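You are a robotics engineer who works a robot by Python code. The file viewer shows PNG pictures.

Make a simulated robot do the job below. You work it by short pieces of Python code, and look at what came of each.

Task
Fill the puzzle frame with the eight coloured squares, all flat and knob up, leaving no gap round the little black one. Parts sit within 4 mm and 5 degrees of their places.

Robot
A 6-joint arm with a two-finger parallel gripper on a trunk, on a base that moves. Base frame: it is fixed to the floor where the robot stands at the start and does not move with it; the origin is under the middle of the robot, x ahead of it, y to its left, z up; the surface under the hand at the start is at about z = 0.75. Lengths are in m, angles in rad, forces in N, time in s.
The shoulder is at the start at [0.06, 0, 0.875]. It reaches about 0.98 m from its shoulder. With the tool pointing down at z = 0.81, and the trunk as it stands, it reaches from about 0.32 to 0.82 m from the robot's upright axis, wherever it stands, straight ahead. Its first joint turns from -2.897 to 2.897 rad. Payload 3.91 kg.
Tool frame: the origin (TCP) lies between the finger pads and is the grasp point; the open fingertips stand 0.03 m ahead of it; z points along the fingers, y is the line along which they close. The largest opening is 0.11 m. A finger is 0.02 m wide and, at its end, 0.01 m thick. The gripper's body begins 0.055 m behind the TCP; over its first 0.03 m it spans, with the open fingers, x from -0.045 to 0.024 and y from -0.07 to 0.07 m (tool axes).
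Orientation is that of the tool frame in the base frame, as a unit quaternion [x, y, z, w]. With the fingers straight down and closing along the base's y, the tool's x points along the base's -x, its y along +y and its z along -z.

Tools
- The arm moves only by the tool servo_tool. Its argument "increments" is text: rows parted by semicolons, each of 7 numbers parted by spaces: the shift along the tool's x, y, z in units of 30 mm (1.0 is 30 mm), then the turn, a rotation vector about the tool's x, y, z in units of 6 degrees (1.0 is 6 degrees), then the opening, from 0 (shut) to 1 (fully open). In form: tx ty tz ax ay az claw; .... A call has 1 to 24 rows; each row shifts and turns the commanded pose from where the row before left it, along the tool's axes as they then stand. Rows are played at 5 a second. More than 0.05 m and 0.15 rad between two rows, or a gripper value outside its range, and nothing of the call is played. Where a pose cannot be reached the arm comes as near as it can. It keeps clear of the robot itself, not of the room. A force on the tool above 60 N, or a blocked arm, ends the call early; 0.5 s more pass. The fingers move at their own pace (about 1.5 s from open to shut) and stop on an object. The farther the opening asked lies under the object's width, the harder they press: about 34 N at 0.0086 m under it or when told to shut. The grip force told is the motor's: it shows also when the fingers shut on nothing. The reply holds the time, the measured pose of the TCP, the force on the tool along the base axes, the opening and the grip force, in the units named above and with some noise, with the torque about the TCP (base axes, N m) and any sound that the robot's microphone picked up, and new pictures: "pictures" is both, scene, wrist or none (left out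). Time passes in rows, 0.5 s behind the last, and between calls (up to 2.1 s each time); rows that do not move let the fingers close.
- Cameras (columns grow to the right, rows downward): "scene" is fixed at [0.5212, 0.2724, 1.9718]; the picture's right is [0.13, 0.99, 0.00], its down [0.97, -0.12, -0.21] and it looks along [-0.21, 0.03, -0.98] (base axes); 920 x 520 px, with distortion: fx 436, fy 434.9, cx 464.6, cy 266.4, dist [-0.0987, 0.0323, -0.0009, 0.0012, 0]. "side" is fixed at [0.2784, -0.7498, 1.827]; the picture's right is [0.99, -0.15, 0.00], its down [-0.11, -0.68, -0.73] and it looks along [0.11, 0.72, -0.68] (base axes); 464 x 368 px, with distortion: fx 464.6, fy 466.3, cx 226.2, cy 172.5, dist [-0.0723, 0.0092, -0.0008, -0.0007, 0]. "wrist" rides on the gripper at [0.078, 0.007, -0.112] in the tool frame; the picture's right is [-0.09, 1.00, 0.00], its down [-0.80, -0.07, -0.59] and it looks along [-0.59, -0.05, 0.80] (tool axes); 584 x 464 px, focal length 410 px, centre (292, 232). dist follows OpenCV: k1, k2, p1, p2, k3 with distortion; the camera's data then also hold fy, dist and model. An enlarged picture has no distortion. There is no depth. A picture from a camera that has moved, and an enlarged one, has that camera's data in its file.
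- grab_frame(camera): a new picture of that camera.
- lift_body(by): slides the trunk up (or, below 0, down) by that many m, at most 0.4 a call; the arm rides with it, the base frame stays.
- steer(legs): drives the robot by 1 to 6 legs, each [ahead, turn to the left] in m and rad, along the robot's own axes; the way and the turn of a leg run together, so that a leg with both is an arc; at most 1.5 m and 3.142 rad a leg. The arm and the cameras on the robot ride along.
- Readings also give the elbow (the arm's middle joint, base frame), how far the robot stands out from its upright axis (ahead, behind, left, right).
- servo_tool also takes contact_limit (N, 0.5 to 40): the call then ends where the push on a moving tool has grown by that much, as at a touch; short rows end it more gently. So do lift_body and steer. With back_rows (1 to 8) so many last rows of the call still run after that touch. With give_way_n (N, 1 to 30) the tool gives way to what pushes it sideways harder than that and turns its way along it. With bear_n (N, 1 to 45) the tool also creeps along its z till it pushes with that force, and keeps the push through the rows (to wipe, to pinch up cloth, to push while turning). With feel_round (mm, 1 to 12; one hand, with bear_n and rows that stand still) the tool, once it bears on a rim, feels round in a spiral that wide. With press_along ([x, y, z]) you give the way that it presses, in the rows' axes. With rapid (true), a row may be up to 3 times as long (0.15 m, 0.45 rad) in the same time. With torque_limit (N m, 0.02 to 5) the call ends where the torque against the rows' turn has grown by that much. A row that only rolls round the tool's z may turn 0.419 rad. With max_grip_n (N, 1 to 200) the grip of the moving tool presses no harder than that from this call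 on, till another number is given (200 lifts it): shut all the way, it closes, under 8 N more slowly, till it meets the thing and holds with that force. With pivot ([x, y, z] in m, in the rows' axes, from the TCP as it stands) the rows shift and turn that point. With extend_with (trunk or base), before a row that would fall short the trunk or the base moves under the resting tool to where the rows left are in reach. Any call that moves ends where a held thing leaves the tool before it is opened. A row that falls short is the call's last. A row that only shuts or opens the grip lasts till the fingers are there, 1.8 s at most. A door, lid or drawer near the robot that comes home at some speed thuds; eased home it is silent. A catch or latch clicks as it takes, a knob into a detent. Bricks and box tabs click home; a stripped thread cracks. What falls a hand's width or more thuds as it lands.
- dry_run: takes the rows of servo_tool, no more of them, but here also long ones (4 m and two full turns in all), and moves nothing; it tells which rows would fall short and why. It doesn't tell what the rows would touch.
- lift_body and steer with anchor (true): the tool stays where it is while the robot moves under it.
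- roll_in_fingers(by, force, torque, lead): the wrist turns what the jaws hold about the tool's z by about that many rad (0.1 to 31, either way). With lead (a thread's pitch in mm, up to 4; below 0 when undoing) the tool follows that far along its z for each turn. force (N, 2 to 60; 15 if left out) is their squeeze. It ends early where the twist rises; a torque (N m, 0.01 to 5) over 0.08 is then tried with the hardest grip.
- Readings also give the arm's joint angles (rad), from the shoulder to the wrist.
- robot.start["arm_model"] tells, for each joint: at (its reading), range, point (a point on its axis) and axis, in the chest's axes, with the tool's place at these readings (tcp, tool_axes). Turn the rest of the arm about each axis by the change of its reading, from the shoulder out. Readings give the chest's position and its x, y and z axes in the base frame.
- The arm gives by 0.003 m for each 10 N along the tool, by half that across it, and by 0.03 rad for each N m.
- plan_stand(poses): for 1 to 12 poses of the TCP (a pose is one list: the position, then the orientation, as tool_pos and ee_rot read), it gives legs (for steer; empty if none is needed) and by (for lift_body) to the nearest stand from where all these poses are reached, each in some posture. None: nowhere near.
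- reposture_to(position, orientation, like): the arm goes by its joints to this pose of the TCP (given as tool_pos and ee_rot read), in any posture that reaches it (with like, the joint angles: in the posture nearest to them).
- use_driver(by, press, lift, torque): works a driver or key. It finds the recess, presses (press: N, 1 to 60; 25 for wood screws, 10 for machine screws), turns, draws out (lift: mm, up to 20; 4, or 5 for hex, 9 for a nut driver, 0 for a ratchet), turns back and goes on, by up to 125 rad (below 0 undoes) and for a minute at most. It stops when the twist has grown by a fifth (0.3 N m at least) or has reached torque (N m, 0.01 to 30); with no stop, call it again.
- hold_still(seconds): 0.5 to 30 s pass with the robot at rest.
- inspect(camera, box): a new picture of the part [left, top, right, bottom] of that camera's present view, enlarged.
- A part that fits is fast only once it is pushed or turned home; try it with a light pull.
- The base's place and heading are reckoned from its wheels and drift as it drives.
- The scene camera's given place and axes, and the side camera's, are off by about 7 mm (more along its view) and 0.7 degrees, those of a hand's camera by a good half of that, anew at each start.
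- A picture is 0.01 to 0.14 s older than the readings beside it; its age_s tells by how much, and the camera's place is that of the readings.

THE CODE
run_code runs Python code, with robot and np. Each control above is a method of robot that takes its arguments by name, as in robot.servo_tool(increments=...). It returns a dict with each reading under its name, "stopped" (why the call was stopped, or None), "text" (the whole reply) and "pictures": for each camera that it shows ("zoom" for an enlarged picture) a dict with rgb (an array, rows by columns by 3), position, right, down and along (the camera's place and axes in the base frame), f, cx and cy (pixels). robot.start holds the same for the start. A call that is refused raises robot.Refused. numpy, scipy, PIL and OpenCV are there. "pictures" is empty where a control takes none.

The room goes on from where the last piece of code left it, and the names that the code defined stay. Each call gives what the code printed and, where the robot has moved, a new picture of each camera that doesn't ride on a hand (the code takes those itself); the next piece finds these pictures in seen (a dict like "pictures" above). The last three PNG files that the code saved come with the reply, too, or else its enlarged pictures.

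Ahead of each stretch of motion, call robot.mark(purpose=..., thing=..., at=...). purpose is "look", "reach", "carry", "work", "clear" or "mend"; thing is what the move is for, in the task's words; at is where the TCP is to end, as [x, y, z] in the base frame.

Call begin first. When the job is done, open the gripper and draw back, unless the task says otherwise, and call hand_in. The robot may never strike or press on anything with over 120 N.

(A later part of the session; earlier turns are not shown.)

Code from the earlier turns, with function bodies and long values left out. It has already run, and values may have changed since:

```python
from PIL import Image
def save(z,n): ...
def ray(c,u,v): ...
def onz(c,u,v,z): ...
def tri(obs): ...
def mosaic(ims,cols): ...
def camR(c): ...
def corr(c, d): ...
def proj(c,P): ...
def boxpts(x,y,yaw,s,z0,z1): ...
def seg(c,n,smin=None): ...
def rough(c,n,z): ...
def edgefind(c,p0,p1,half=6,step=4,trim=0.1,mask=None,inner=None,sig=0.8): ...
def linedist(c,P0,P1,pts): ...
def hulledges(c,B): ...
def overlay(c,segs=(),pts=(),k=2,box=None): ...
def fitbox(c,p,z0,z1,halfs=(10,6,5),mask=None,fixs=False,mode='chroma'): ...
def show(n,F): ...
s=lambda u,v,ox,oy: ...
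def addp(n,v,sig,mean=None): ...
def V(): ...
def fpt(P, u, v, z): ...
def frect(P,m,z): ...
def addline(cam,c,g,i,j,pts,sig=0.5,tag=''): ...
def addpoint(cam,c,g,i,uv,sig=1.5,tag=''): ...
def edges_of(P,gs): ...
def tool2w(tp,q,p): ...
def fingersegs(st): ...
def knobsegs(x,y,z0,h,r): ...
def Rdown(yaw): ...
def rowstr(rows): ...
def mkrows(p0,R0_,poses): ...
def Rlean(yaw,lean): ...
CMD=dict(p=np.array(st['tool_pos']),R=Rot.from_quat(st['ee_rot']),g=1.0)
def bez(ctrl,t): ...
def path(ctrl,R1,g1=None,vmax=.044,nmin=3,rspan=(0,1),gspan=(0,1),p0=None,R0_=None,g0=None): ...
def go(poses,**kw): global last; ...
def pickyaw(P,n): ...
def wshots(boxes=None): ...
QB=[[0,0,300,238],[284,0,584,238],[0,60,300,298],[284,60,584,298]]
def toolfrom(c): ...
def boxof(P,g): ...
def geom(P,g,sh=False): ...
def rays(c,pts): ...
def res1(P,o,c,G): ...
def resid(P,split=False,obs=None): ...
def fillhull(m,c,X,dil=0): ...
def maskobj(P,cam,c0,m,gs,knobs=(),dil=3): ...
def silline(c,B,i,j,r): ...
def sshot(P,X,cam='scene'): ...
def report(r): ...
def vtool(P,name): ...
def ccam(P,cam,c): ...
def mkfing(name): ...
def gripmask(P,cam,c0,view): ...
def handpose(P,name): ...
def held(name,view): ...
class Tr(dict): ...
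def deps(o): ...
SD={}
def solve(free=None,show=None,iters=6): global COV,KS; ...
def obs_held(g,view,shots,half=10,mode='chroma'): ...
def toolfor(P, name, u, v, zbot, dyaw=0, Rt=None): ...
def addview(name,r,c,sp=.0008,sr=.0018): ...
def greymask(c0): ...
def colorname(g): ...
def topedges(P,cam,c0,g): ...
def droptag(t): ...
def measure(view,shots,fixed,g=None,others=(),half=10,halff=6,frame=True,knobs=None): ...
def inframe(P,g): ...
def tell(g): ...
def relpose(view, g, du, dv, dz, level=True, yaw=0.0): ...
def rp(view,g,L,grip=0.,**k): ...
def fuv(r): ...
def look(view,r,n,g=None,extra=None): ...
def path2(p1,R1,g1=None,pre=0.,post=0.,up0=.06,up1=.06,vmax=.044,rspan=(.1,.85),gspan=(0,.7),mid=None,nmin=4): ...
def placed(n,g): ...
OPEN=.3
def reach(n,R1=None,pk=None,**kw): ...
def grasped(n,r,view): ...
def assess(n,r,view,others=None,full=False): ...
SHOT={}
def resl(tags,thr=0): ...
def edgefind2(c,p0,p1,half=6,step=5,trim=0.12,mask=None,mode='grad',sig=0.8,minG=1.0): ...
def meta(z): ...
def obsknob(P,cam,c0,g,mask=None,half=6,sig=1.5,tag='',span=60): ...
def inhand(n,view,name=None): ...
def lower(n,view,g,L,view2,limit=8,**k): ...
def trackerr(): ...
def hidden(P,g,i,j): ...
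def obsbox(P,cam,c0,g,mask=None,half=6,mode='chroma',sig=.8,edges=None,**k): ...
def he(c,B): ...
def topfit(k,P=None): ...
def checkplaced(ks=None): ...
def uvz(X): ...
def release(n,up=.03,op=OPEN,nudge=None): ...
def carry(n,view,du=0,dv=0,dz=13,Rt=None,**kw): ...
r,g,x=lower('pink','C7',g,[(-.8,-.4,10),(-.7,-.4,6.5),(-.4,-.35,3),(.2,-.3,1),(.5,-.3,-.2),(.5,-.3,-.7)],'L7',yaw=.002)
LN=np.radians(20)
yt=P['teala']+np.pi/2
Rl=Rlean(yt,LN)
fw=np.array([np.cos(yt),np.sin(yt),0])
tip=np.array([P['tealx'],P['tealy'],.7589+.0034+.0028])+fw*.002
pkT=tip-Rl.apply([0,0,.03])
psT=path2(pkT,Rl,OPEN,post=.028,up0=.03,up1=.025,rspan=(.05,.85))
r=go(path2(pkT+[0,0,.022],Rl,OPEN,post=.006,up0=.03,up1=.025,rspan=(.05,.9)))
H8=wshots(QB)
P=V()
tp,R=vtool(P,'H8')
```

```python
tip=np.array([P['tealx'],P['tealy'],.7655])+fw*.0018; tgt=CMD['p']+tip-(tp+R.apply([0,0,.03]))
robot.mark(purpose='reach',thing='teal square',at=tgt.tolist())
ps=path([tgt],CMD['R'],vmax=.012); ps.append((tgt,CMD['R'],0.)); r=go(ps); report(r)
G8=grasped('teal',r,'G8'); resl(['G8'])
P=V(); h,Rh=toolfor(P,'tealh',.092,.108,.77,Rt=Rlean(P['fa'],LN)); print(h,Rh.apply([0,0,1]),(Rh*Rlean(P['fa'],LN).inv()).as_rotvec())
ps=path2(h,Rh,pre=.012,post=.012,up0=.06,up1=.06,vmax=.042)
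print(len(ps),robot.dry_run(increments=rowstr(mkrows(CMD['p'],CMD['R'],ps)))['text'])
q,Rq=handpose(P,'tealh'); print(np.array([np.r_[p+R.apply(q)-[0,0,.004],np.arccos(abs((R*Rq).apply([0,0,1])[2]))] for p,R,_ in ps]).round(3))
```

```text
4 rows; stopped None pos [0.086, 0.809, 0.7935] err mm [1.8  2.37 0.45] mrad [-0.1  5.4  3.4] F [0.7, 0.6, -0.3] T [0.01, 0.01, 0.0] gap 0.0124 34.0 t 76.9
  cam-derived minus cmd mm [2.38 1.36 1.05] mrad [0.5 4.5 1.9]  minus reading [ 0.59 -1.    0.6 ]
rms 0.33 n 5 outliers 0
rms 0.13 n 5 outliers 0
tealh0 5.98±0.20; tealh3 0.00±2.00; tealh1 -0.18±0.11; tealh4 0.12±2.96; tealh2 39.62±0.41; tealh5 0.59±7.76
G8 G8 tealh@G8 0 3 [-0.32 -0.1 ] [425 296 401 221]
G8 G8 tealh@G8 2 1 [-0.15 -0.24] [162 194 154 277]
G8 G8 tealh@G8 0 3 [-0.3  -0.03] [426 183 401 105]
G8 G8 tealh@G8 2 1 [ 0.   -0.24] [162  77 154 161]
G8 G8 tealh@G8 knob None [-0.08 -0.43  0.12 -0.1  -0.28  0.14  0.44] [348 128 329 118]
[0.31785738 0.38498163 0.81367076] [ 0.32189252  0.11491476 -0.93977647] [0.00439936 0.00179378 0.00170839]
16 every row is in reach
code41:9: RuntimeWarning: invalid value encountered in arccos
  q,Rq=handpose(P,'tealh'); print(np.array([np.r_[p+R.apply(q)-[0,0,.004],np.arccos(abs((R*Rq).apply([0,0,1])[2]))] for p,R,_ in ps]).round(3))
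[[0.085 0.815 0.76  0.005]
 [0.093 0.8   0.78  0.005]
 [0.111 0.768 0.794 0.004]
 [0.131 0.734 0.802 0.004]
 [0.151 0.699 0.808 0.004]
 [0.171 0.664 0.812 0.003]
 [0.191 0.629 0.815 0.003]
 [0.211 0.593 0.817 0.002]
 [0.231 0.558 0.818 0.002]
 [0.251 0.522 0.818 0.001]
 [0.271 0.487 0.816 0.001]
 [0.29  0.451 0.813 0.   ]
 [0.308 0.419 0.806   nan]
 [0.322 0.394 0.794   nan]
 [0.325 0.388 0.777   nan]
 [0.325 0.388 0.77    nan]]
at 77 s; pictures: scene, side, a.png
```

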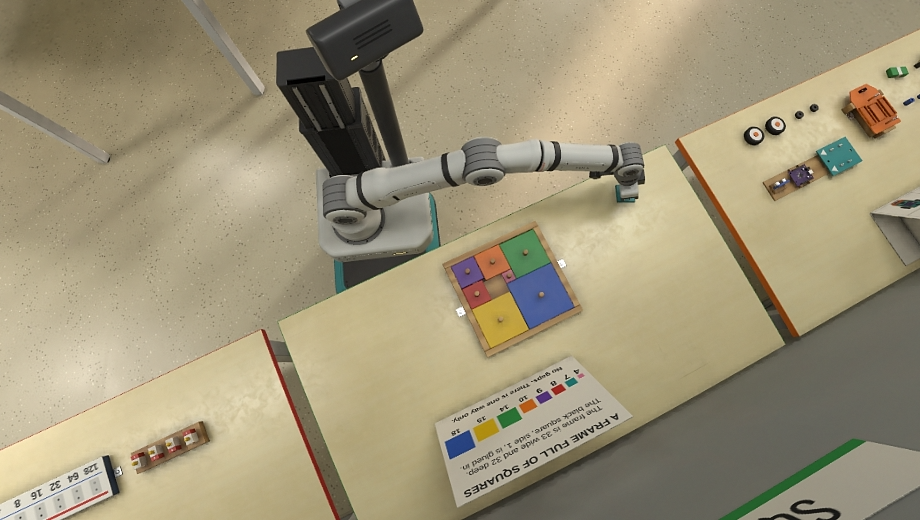

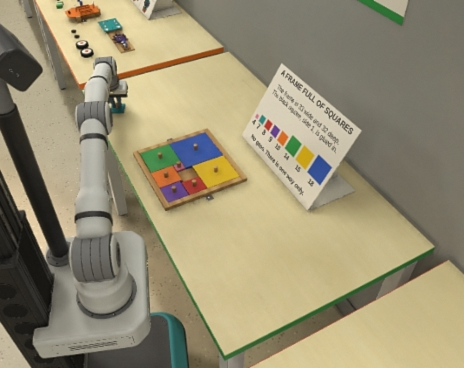

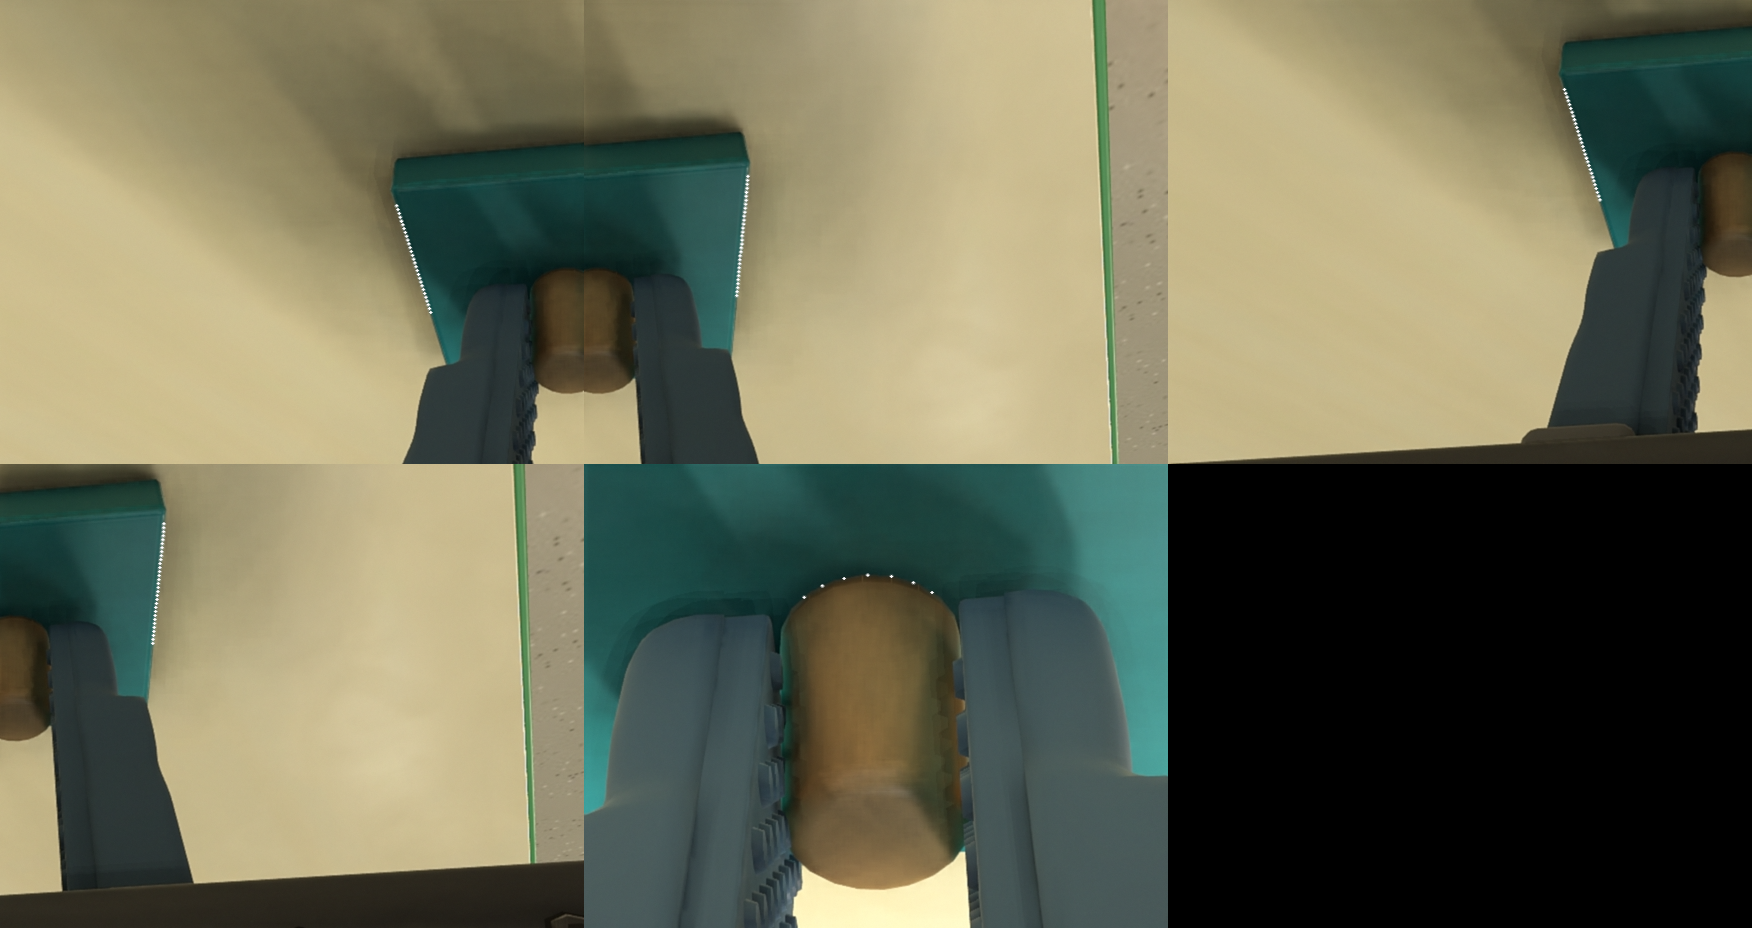

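```python
r=carry('teal','C8',-.3,-.5,dz=12.8,Rt=Rlean(P['fa'],LN),pre=.012,post=.028,up0=.06,up1=.05,rspan=(.1,.8))
g,x=assess('teal',r,'C8'); resl(['C8'],1.8); trackerr()
P=V(); S=edges_of(P,['black',g,'orangep','yellowp','redp','bluep','pinkp'])
Image.fromarray(overlay(ccam(P,'C8',SHOT['C8'][0][0]),S,k=4,box=(120,20,460,260))).save('c.png')
```

```text
17 rows; stopped None pos [0.3182, 0.3836, 0.8131] err mm [ 0.77 -0.86 -0.23] mrad [-0.1  3.7 -0.5] F [-0.5, -0.7, 0.4] T [-0.03, 0.01, 0.01] gap 0.0124 34.0 t 80.6
  cam-derived minus cmd mm [ 2.63 -0.55  0.7 ] mrad [0.  1.2 0.4]  minus reading [1.87 0.3  0.93]
rms 0.79 n 229 outliers 2
rms 0.79 n 229 outliers 2
rms 0.79 n 229 outliers 2
tealh0 6.38±0.10; tealh3 0.01±1.97; tealh1 -0.17±0.07; tealh4 -0.03±2.88; tealh2 38.81±0.23; tealh5 0.42±4.65; C8_0 0.52±0.15; C8_1 0.31±0.15; C8_2 -0.26±0.16; C8_3 -0.70±1.36; C8_4 0.41±1.53; C8_5 -0.65±1.21
bluep du,dv,above floor (mm), yaw, tilts (mrad): [0.35 0.59 0.   1.   0.   0.  ] ± [0.06 0.04 0.   0.87 0.   0.  ]
yellowp du,dv,above floor (mm), yaw, tilts (mrad): [ 0.28  0.39  0.   -0.26  0.    0.  ] ± [0.05 0.05 0.   1.07 0.   0.  ]
greenp du,dv,above floor (mm), yaw, tilts (mrad): [0.36 1.03 0.   2.58 0.   0.  ] ± [0.06 0.07 0.   1.31 0.   0.  ]
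purplep du,dv,above floor (mm), yaw, tilts (mrad): [-0.53 -0.45  0.    0.4   0.    0.  ] ± [0.05 0.04 0.   1.4  0.   0.  ]
orangep du,dv,above floor (mm), yaw, tilts (mrad): [ 0.83 -0.45  0.   -1.3   0.    0.  ] ± [0.06 0.05 0.   1.39 0.   0.  ]
redp du,dv,above floor (mm), yaw, tilts (mrad): [-0.25  0.46  0.    4.1   0.    0.  ] ± [0.08 0.08 0.   1.72 0.   0.  ]
pinkp du,dv,above floor (mm), yaw, tilts (mrad): [ 0.29  0.62  0.   -3.34  0.    0.  ] ± [0.13 0.12 0.   1.98 0.   0.  ]
tealh@C8 du,dv,above floor (mm), yaw, tilts (mrad): [-1.1   0.39 13.33 -0.81 -0.02  2.71] ± [0.13 0.17 0.2  4.76 3.15 2.52]
C8 C8 orangep 3 2 [3.4  5.42] [433  65 419  13]
C8 S redp 2 1 [1.23 1.22] [271 280 306 263]
C8 D orangep 0 3 [1.4  0.91] [163 171 192 217]
C1 u,v,z [-0.31 -0.34 -0.19] rot [-2.7 -2.9  2.4]
D1 u,v,z [-0.9  -0.58  1.09] rot [-1.8  2.5 -0.8]
C2 u,v,z [ 0.06  0.86 -0.39] rot [ 2.8  4.2 -3.6]
L2 u,v,z [0.08 0.34 0.78] rot [ 0.6  5.6 -2.2]
C3 u,v,z [-0.02  0.21 -0.5 ] rot [-0.4  4.6 -0.6]
L3 u,v,z [-0.76  0.8   0.73] rot [-1.9  4.3  0.1]
C4 u,v,z [ 0.21  0.9  -0.38] rot [1.2 5.1 1.1]
L4 u,v,z [0.43 1.   0.62] rot [2.3 2.8 1.8]
C5 u,v,z [-1.31  1.45 -0.88] rot [ 4.2  3.4 -4.9]
L5 u,v,z [-0.15  1.91  0.33] rot [ 3.1  2.4 -4.2]
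C6 u,v,z [-0.   -0.17 -0.84] rot [-0.4  7.1 -6. ]
L6 u,v,z [0.48 0.69 0.72] rot [-2.4  7.7 -0.9]
C7 u,v,z [ 0.02  0.49 -0.53] rot [-1.4 -1.8  0.5]
L7 u,v,z [0.06 1.25 0.09] rot [-0.9 -1.5  2.3]
C8 u,v,z [-0.81  1.65 -0.08] rot [ 0.2  2.7 -0.6]
at 81 s; pictures: scene, side, a.png, b.png, c.png
```

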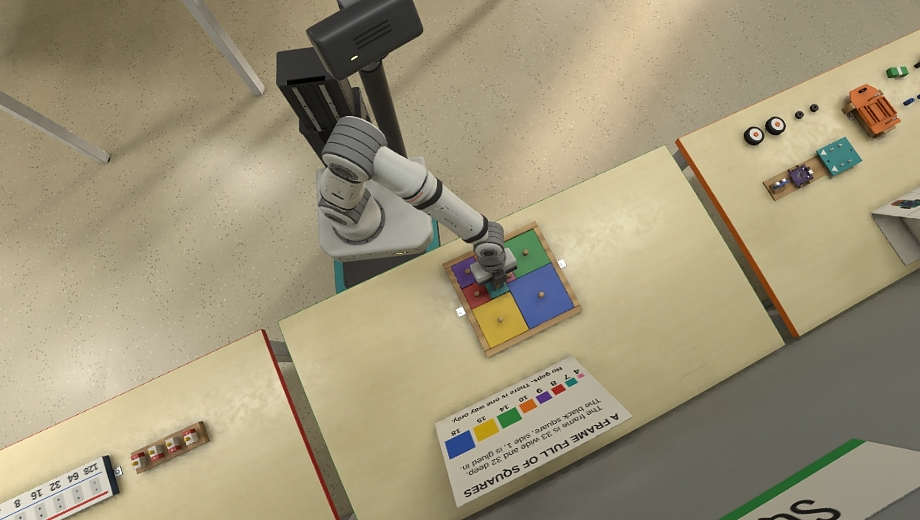

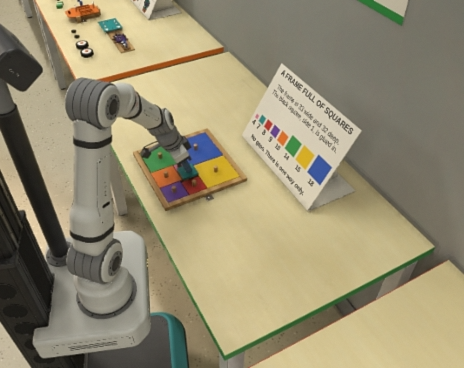

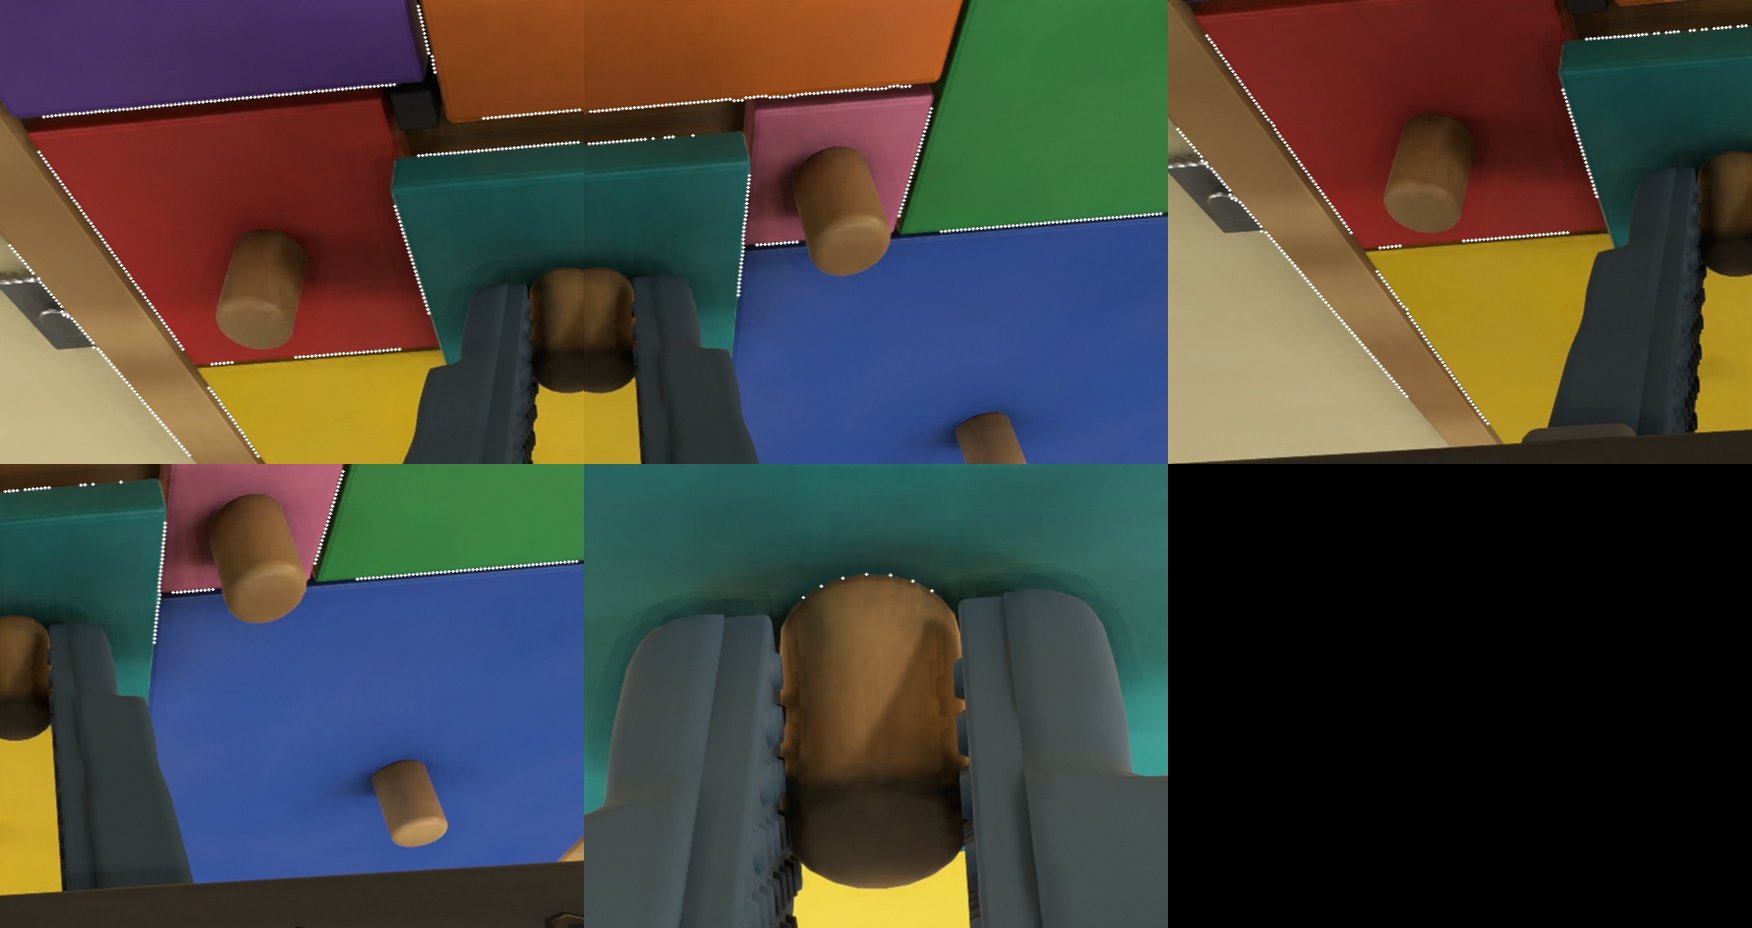

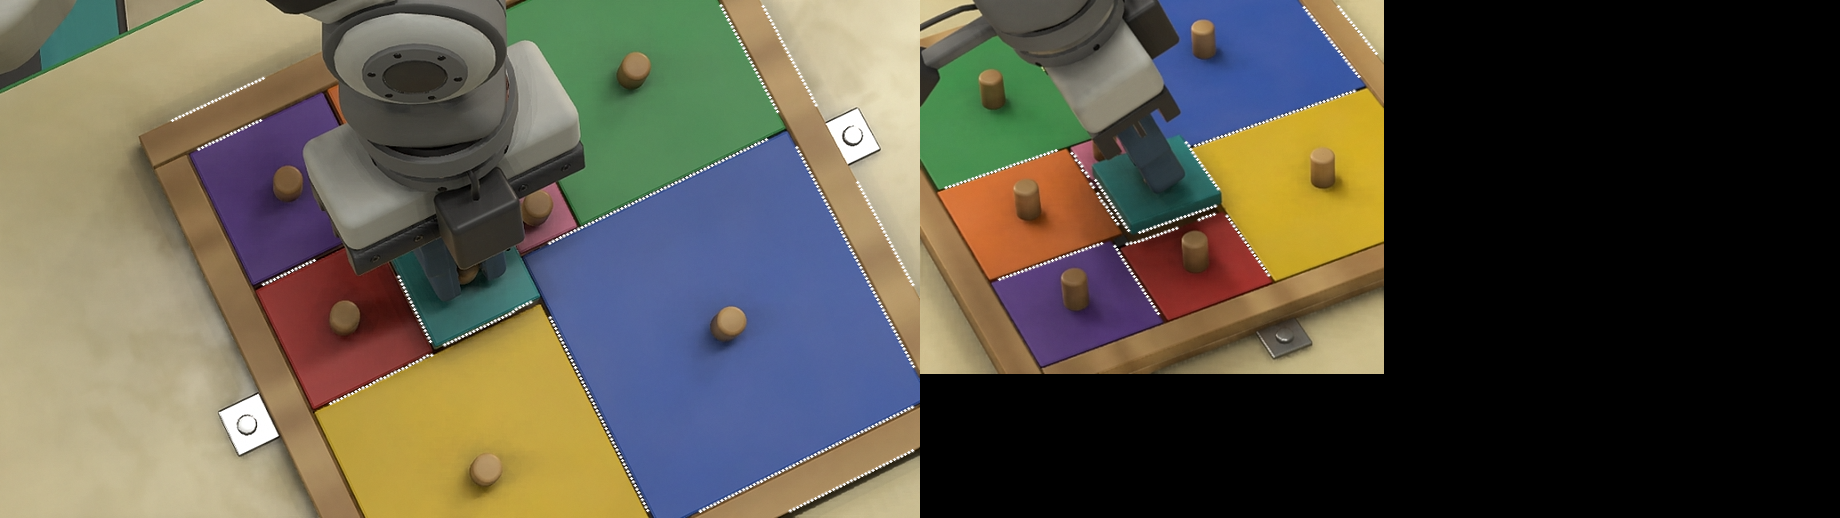

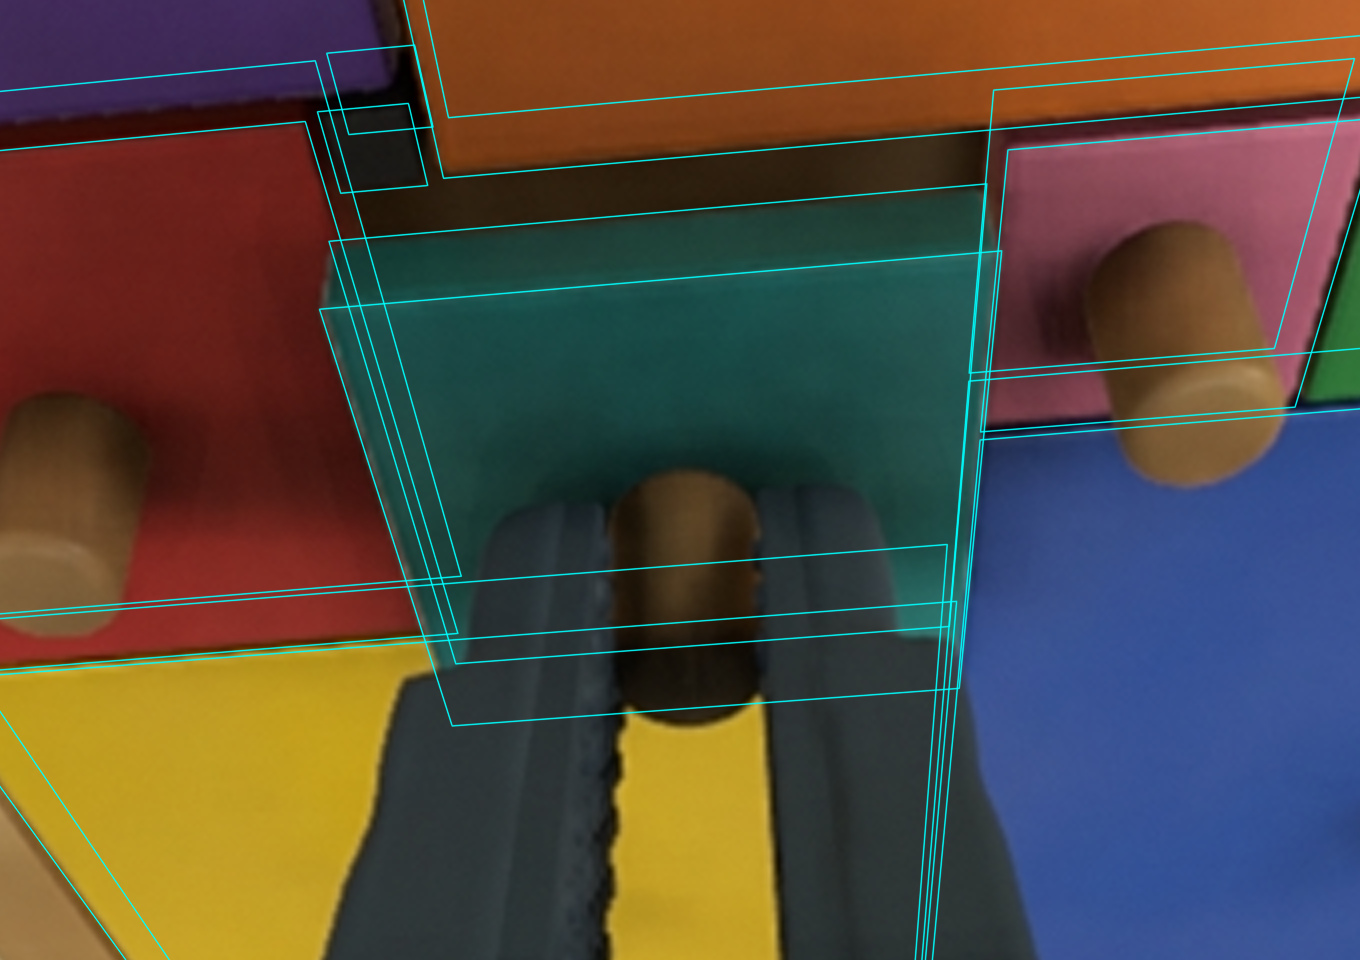

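```python
r,g,x=lower('teal','C8',g,[(-.45,-.1,11),(-.45,-.1,7.5),(-.45,-.2,3.5),(-.45,-.5,1),(-.45,-.7,-.3),(-.45,-.7,-.9)],'L8')
```

```text
6 rows; stopped None pos [0.317, 0.3847, 0.7997] err mm [ 0.81 -0.02  0.6 ] mrad [ 2.2 -0.3  1.2] F [1.3, 1.2, 1.2] T [0.04, -0.05, 0.07] gap 0.0124 33.9 t 82.0
  cam-derived minus cmd mm [0.91 0.6  0.96] mrad [1.7 1.4 1.3]  minus reading [0.1  0.62 0.36]
  force u,v,z 0.7 1.6 1.2
rms 0.82 n 267 outliers 5
rms 0.82 n 267 outliers 5
rms 0.82 n 268 outliers 4
tealh0 6.36±0.08; tealh3 0.11±1.96; tealh1 -0.17±0.06; tealh4 -0.37±2.84; tealh2 38.86±0.18; tealh5 0.43±3.97; L8_0 0.66±0.13; L8_1 0.53±0.13; L8_2 -0.03±0.13; L8_3 -1.07±1.28; L8_4 -0.65±1.45; L8_5 -1.33±1.17
bluep du,dv,above floor (mm), yaw, tilts (mrad): [0.35 0.58 0.   0.88 0.   0.  ] ± [0.06 0.04 0.   0.83 0.   0.  ]
yellowp du,dv,above floor (mm), yaw, tilts (mrad): [0.28 0.4  0.   0.12 0.   0.  ] ± [0.05 0.05 0.   1.01 0.   0.  ]
greenp du,dv,above floor (mm), yaw, tilts (mrad): [0.35 1.01 0.   2.32 0.   0.  ] ± [0.06 0.07 0.   1.27 0.   0.  ]
purplep du,dv,above floor (mm), yaw, tilts (mrad): [-0.53 -0.45  0.    0.28  0.    0.  ] ± [0.05 0.04 0.   1.34 0.   0.  ]
orangep du,dv,above floor (mm), yaw, tilts (mrad): [ 0.79 -0.42  0.   -2.17  0.    0.  ] ± [0.06 0.04 0.   1.35 0.   0.  ]
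redp du,dv,above floor (mm), yaw, tilts (mrad): [-0.18  0.43  0.    3.68  0.    0.  ] ± [0.07 0.07 0.   1.67 0.   0.  ]
pinkp du,dv,above floor (mm), yaw, tilts (mrad): [ 0.39  0.61  0.   -3.39  0.    0.  ] ± [0.09 0.1  0.   1.96 0.   0.  ]
tealh@L8 du,dv,above floor (mm), yaw, tilts (mrad): [ 0.68 -0.71 -0.28  0.56 -0.35 -0.28] ± [0.11 0.18 0.19 4.13 3.09 2.46]
at 82 s; pictures: scene, side, a.png, b.png
```

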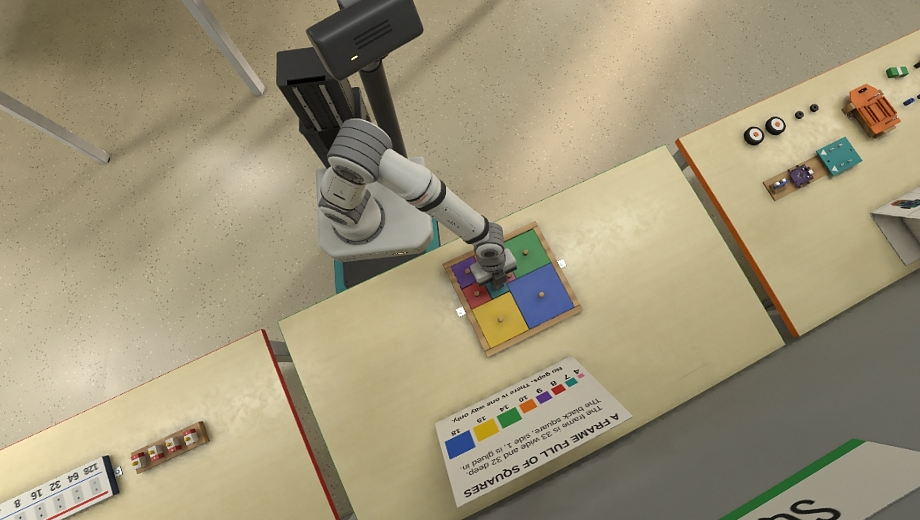

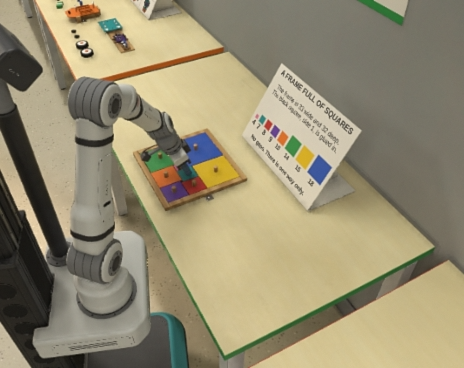

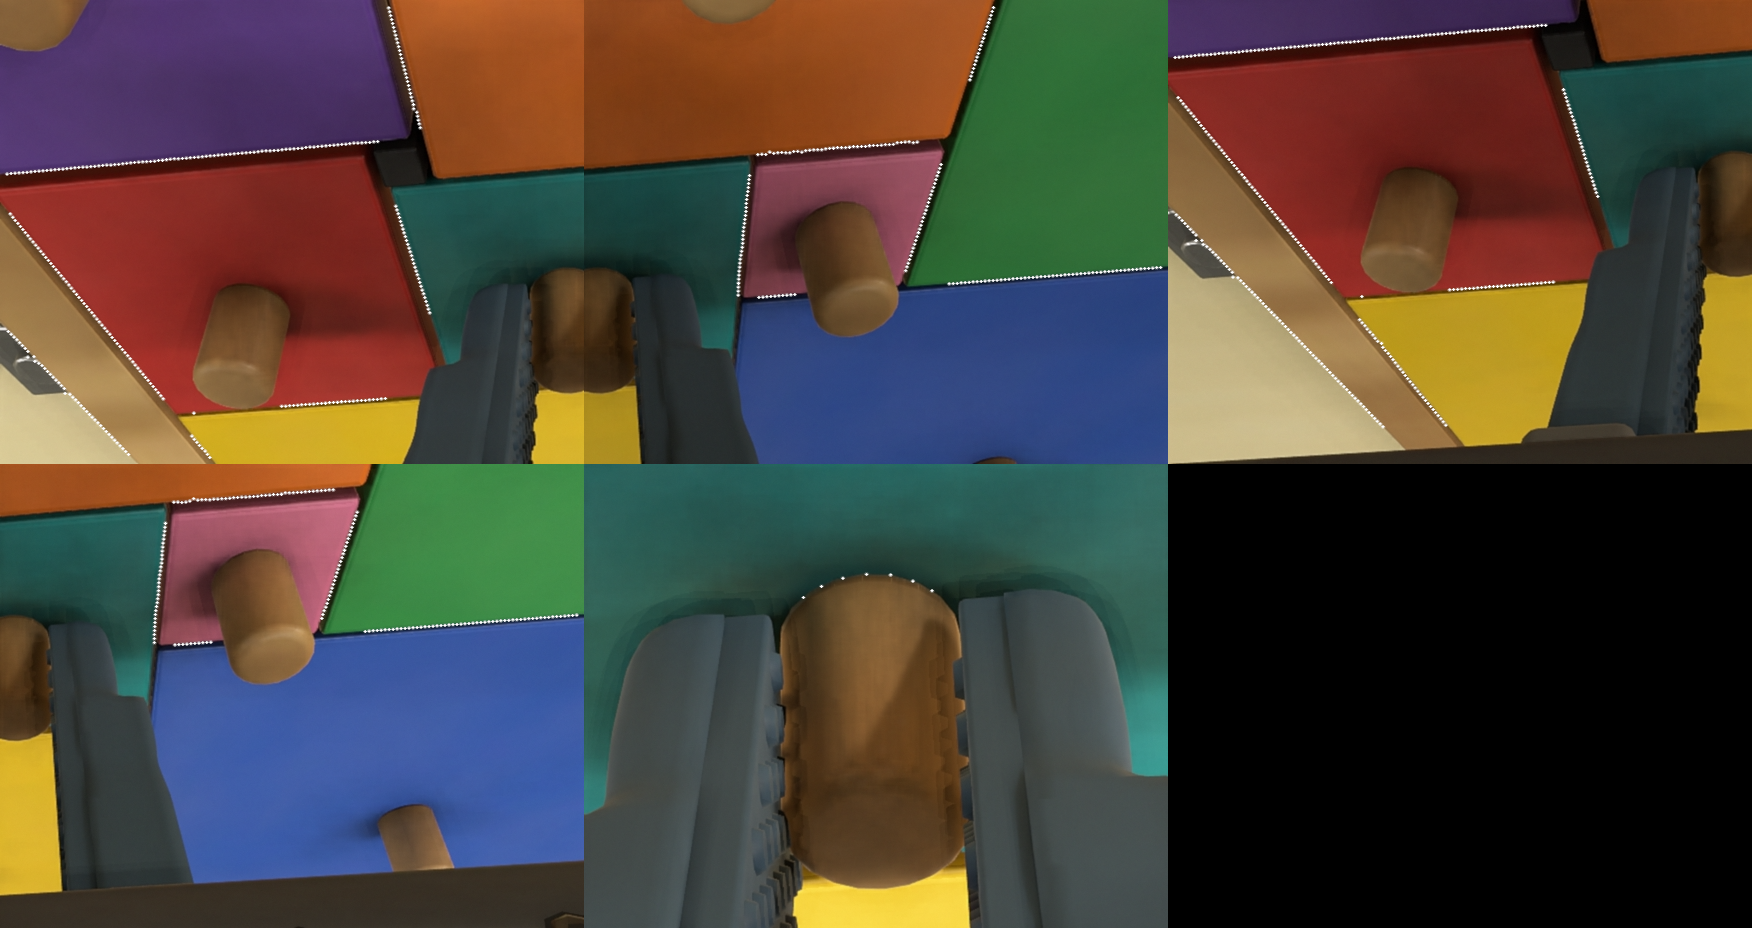

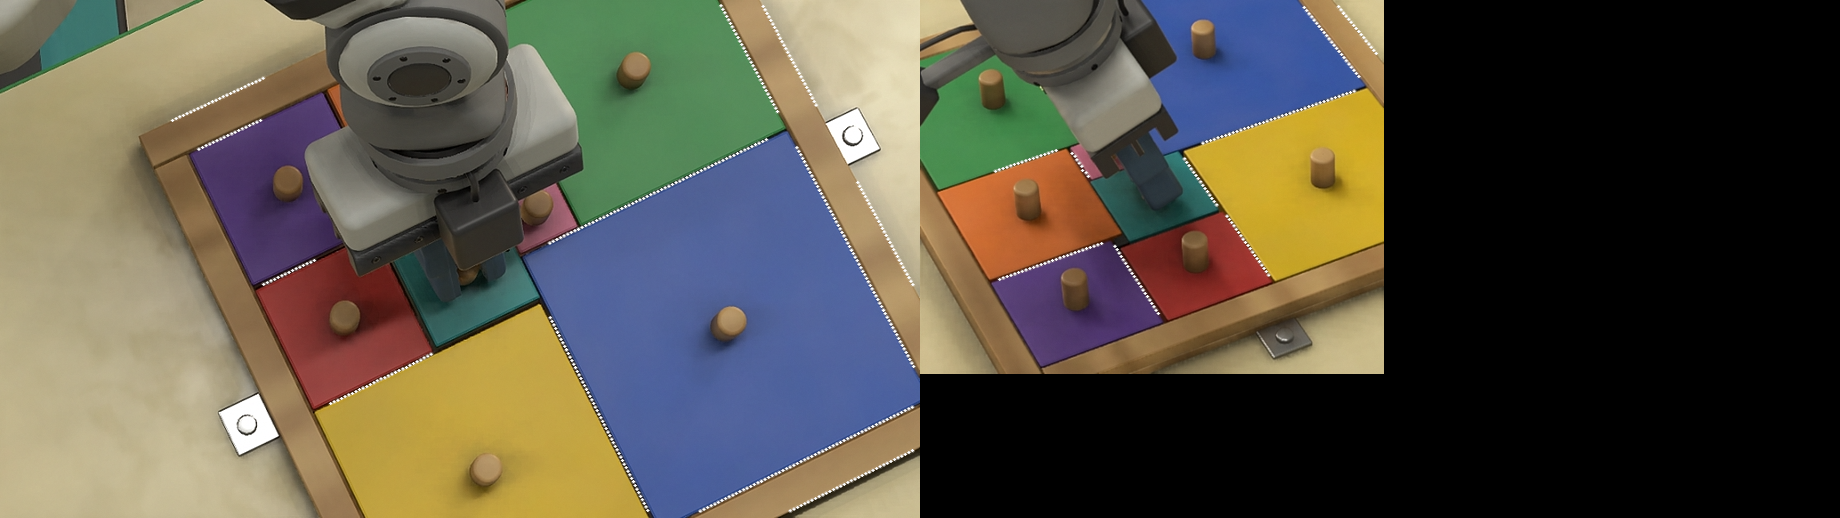

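```python
placed('teal',g); p=CMD['p'].copy(); R=CMD['R']; end=np.array([.31,.20,.95])
robot.mark(purpose='clear',thing='teal square',at=end.tolist())
CMD['g']=.25; ps=[(p,R,.25)]+path2(end,Rdown(P['fa']),1.0,pre=.04,post=0,up0=.05,up1=0,vmax=.04,rspan=(.2,1),gspan=(.25,1))
r=go(ps); print(r['text'])
checkplaced()
P=V(); z=robot.inspect(camera='scene',box=[425,215,600,365])['pictures']['zoom']; save(z,'a.png')
z=robot.inspect(camera='side',box=[128,122,252,215])['pictures']['zoom']; Image.fromarray(overlay(z,k=2)).save('c.png')
```

```text
11 rows; stopped None pos [0.3105, 0.1996, 0.9496] err mm [ 0.5 -0.4 -0.4] mrad [2.  0.3 3.5] F [-0.2, -0.8, -0.4] T [0.0, -0.02, 0.01] gap 0.108 0.2 t 84.8
clock: 84.8
tool_pos: [0.3105, 0.1996, 0.9496]
ee_rot: [-0.165, 0.986, 0.001, 0.0]
ft_force: [-0.2, -0.8, -0.4]
torque: [0.0, -0.02, 0.01]
finger_gap: 0.108
gripper_force: 0.2
joint angles: [-0.674, -0.175, 0.0, 2.176, 0.0, 1.138, 0.342]
elbow: [0.0311, -0.0222, 1.2742]
joints allow a turn about the tool's z of: [2.618, -3.316]
trunk travel left (down, up): [-0.3, 0.31]
robot x, y, heading: [-0.0021, -0.0018, -0.0]
stands out: [0.366, 0.26, 0.273, 0.263]
chest position: [0.0006, -0.0005, 0.8755]
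chest axes: [[1.0, 0.0, 0.0001], [0.0, 1.0, 0.0001], [-0.0001, -0.0001, 1.0]]
bluep du,dv 0.17 0.65 yaw mrad 0.3 size-nominal -1.63 [77, 74, 78, 76]
yellowp du,dv -0.44 0.45 yaw mrad 0.7 size-nominal -1.54 [65, 64, 66, 65]
greenp du,dv -0.49 1.64 yaw mrad -0.0 size-nominal -0.42 [58, 58, 59, 59]
purplep du,dv -0.69 -0.31 yaw mrad 1.4 size-nominal -1.71 [37, 38, 38, 38]
orangep du,dv 0.39 -0.29 yaw mrad 0.9 size-nominal -1.51 [41, 41, 42, 42]
redp du,dv -0.56 0.67 yaw mrad 2.6 size-nominal -1.53 [34, 34, 34, 34]
pinkp du,dv 0.32 0.57 yaw mrad 1.6 size-nominal -1.37 [17, 17, 17, 17]
tealp du,dv 1.12 -1.34 yaw mrad 0.8 size-nominal -0.26 [30, 29, 30, 30]
at 85 s; pictures: scene, side, b.png, a.png, c.png
```

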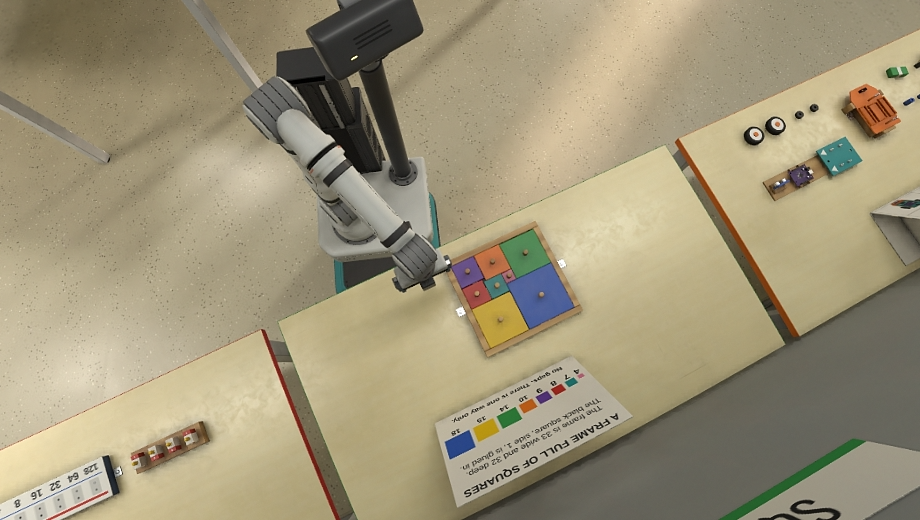

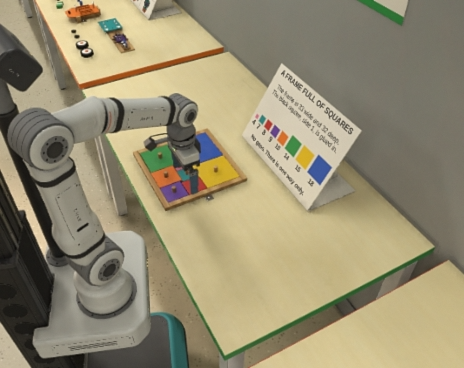

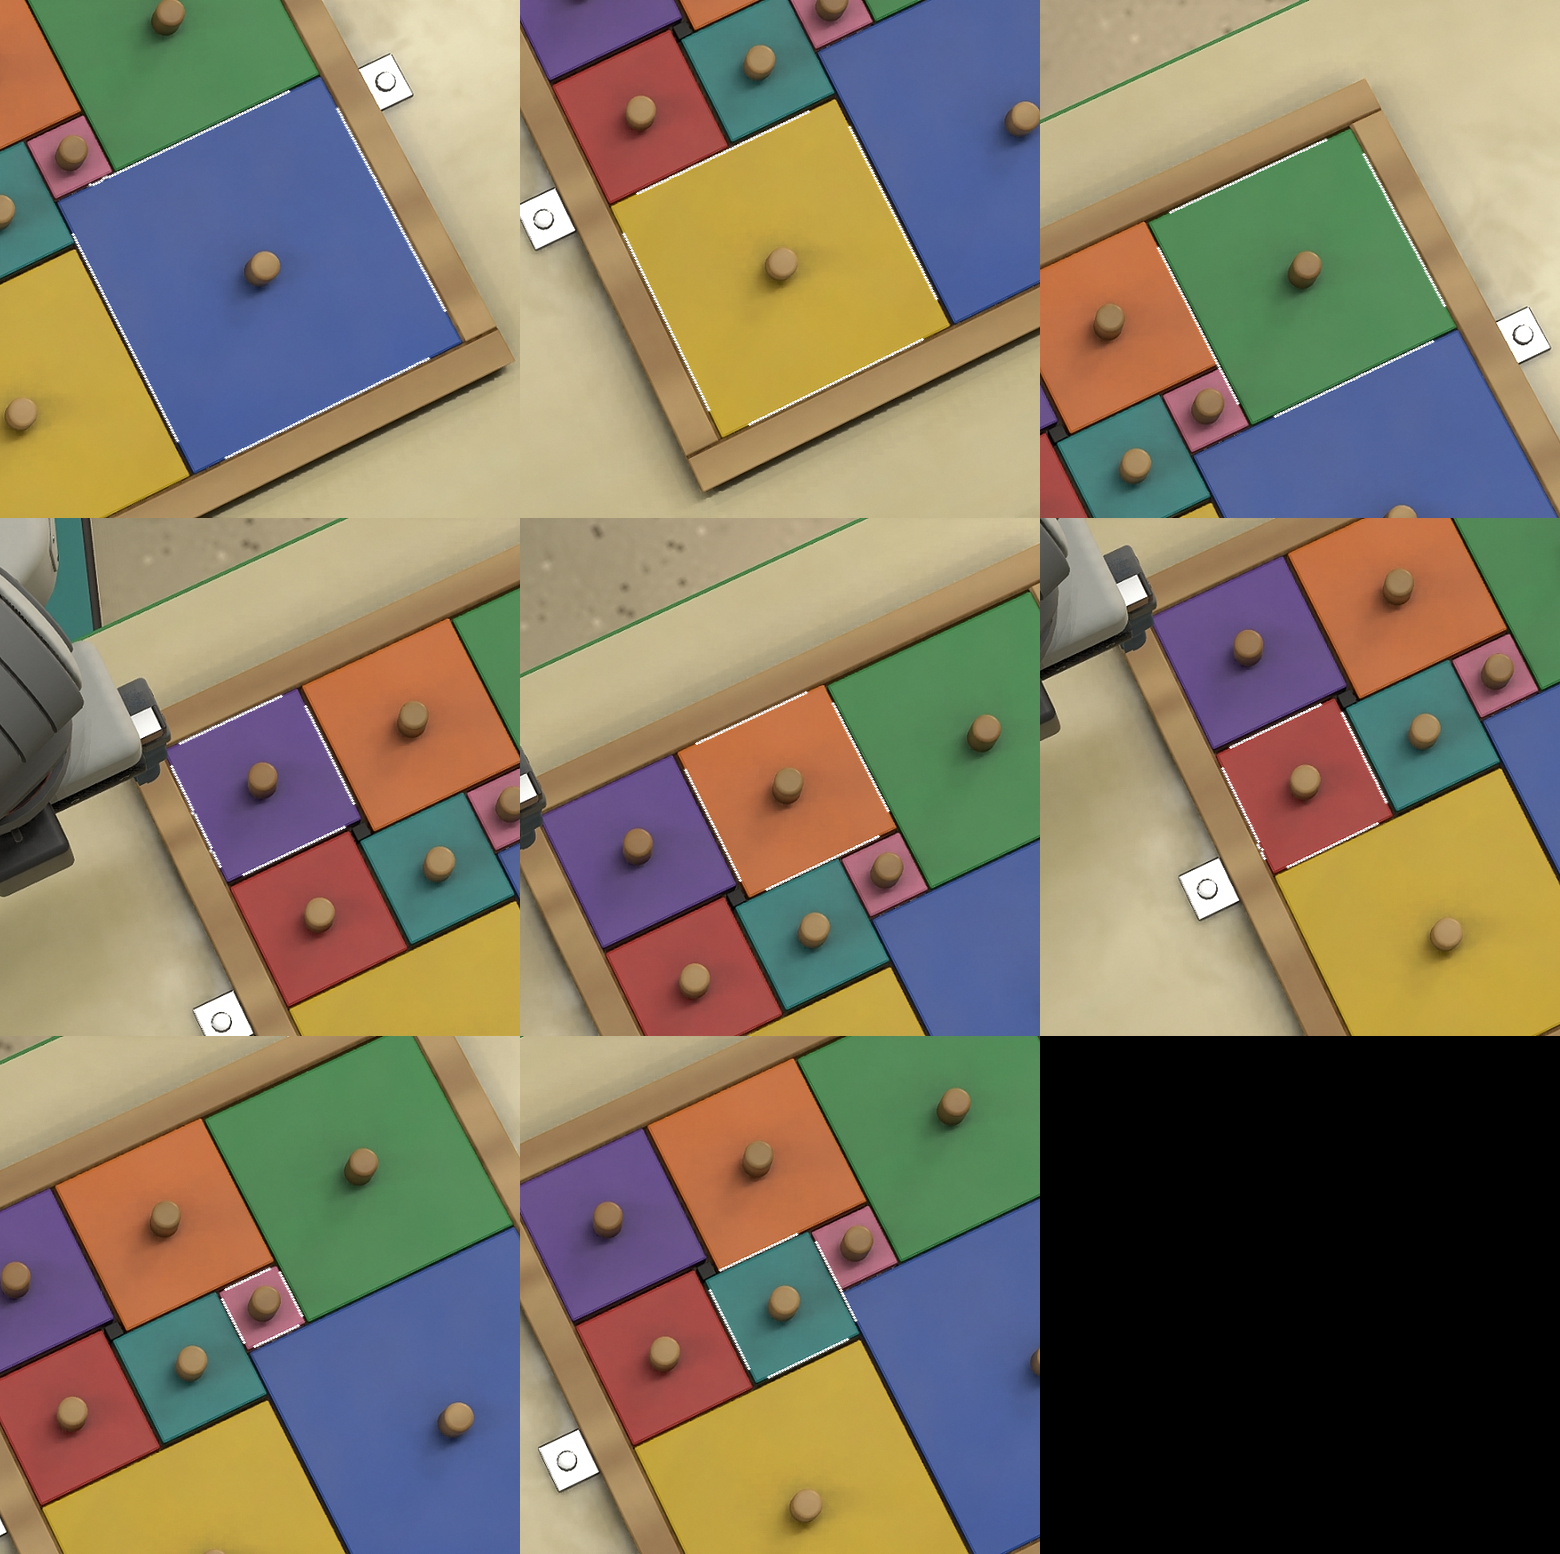

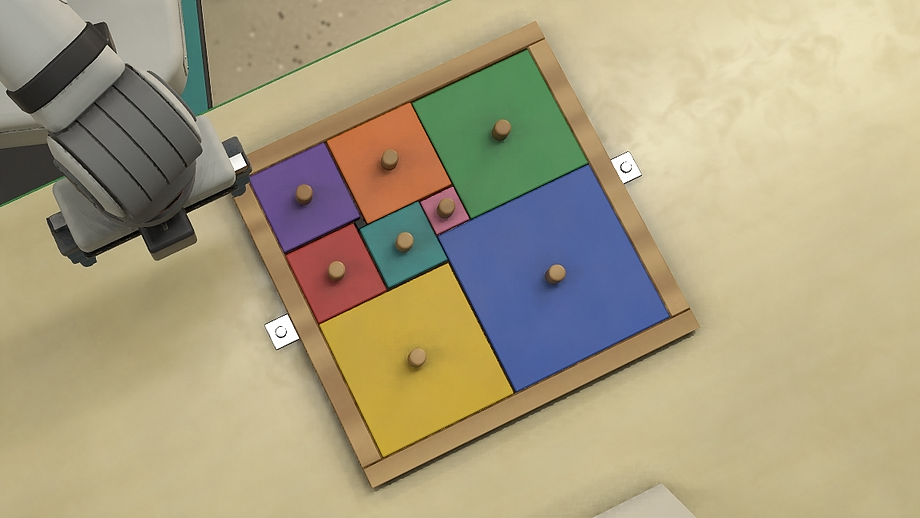

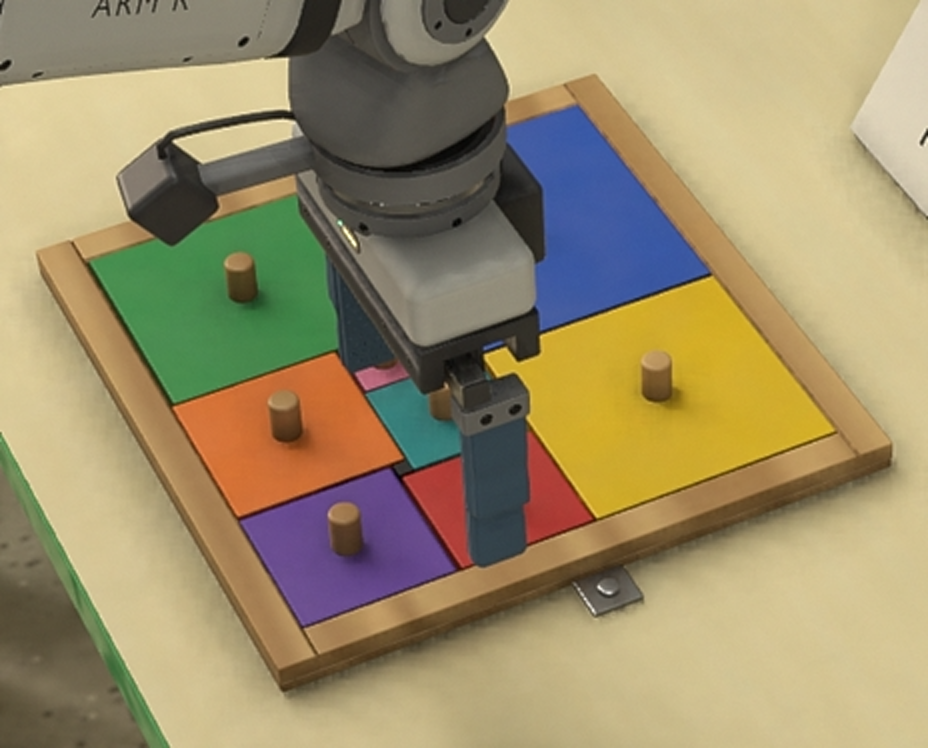

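Request:
hand_in()

```text
Handed in.
```

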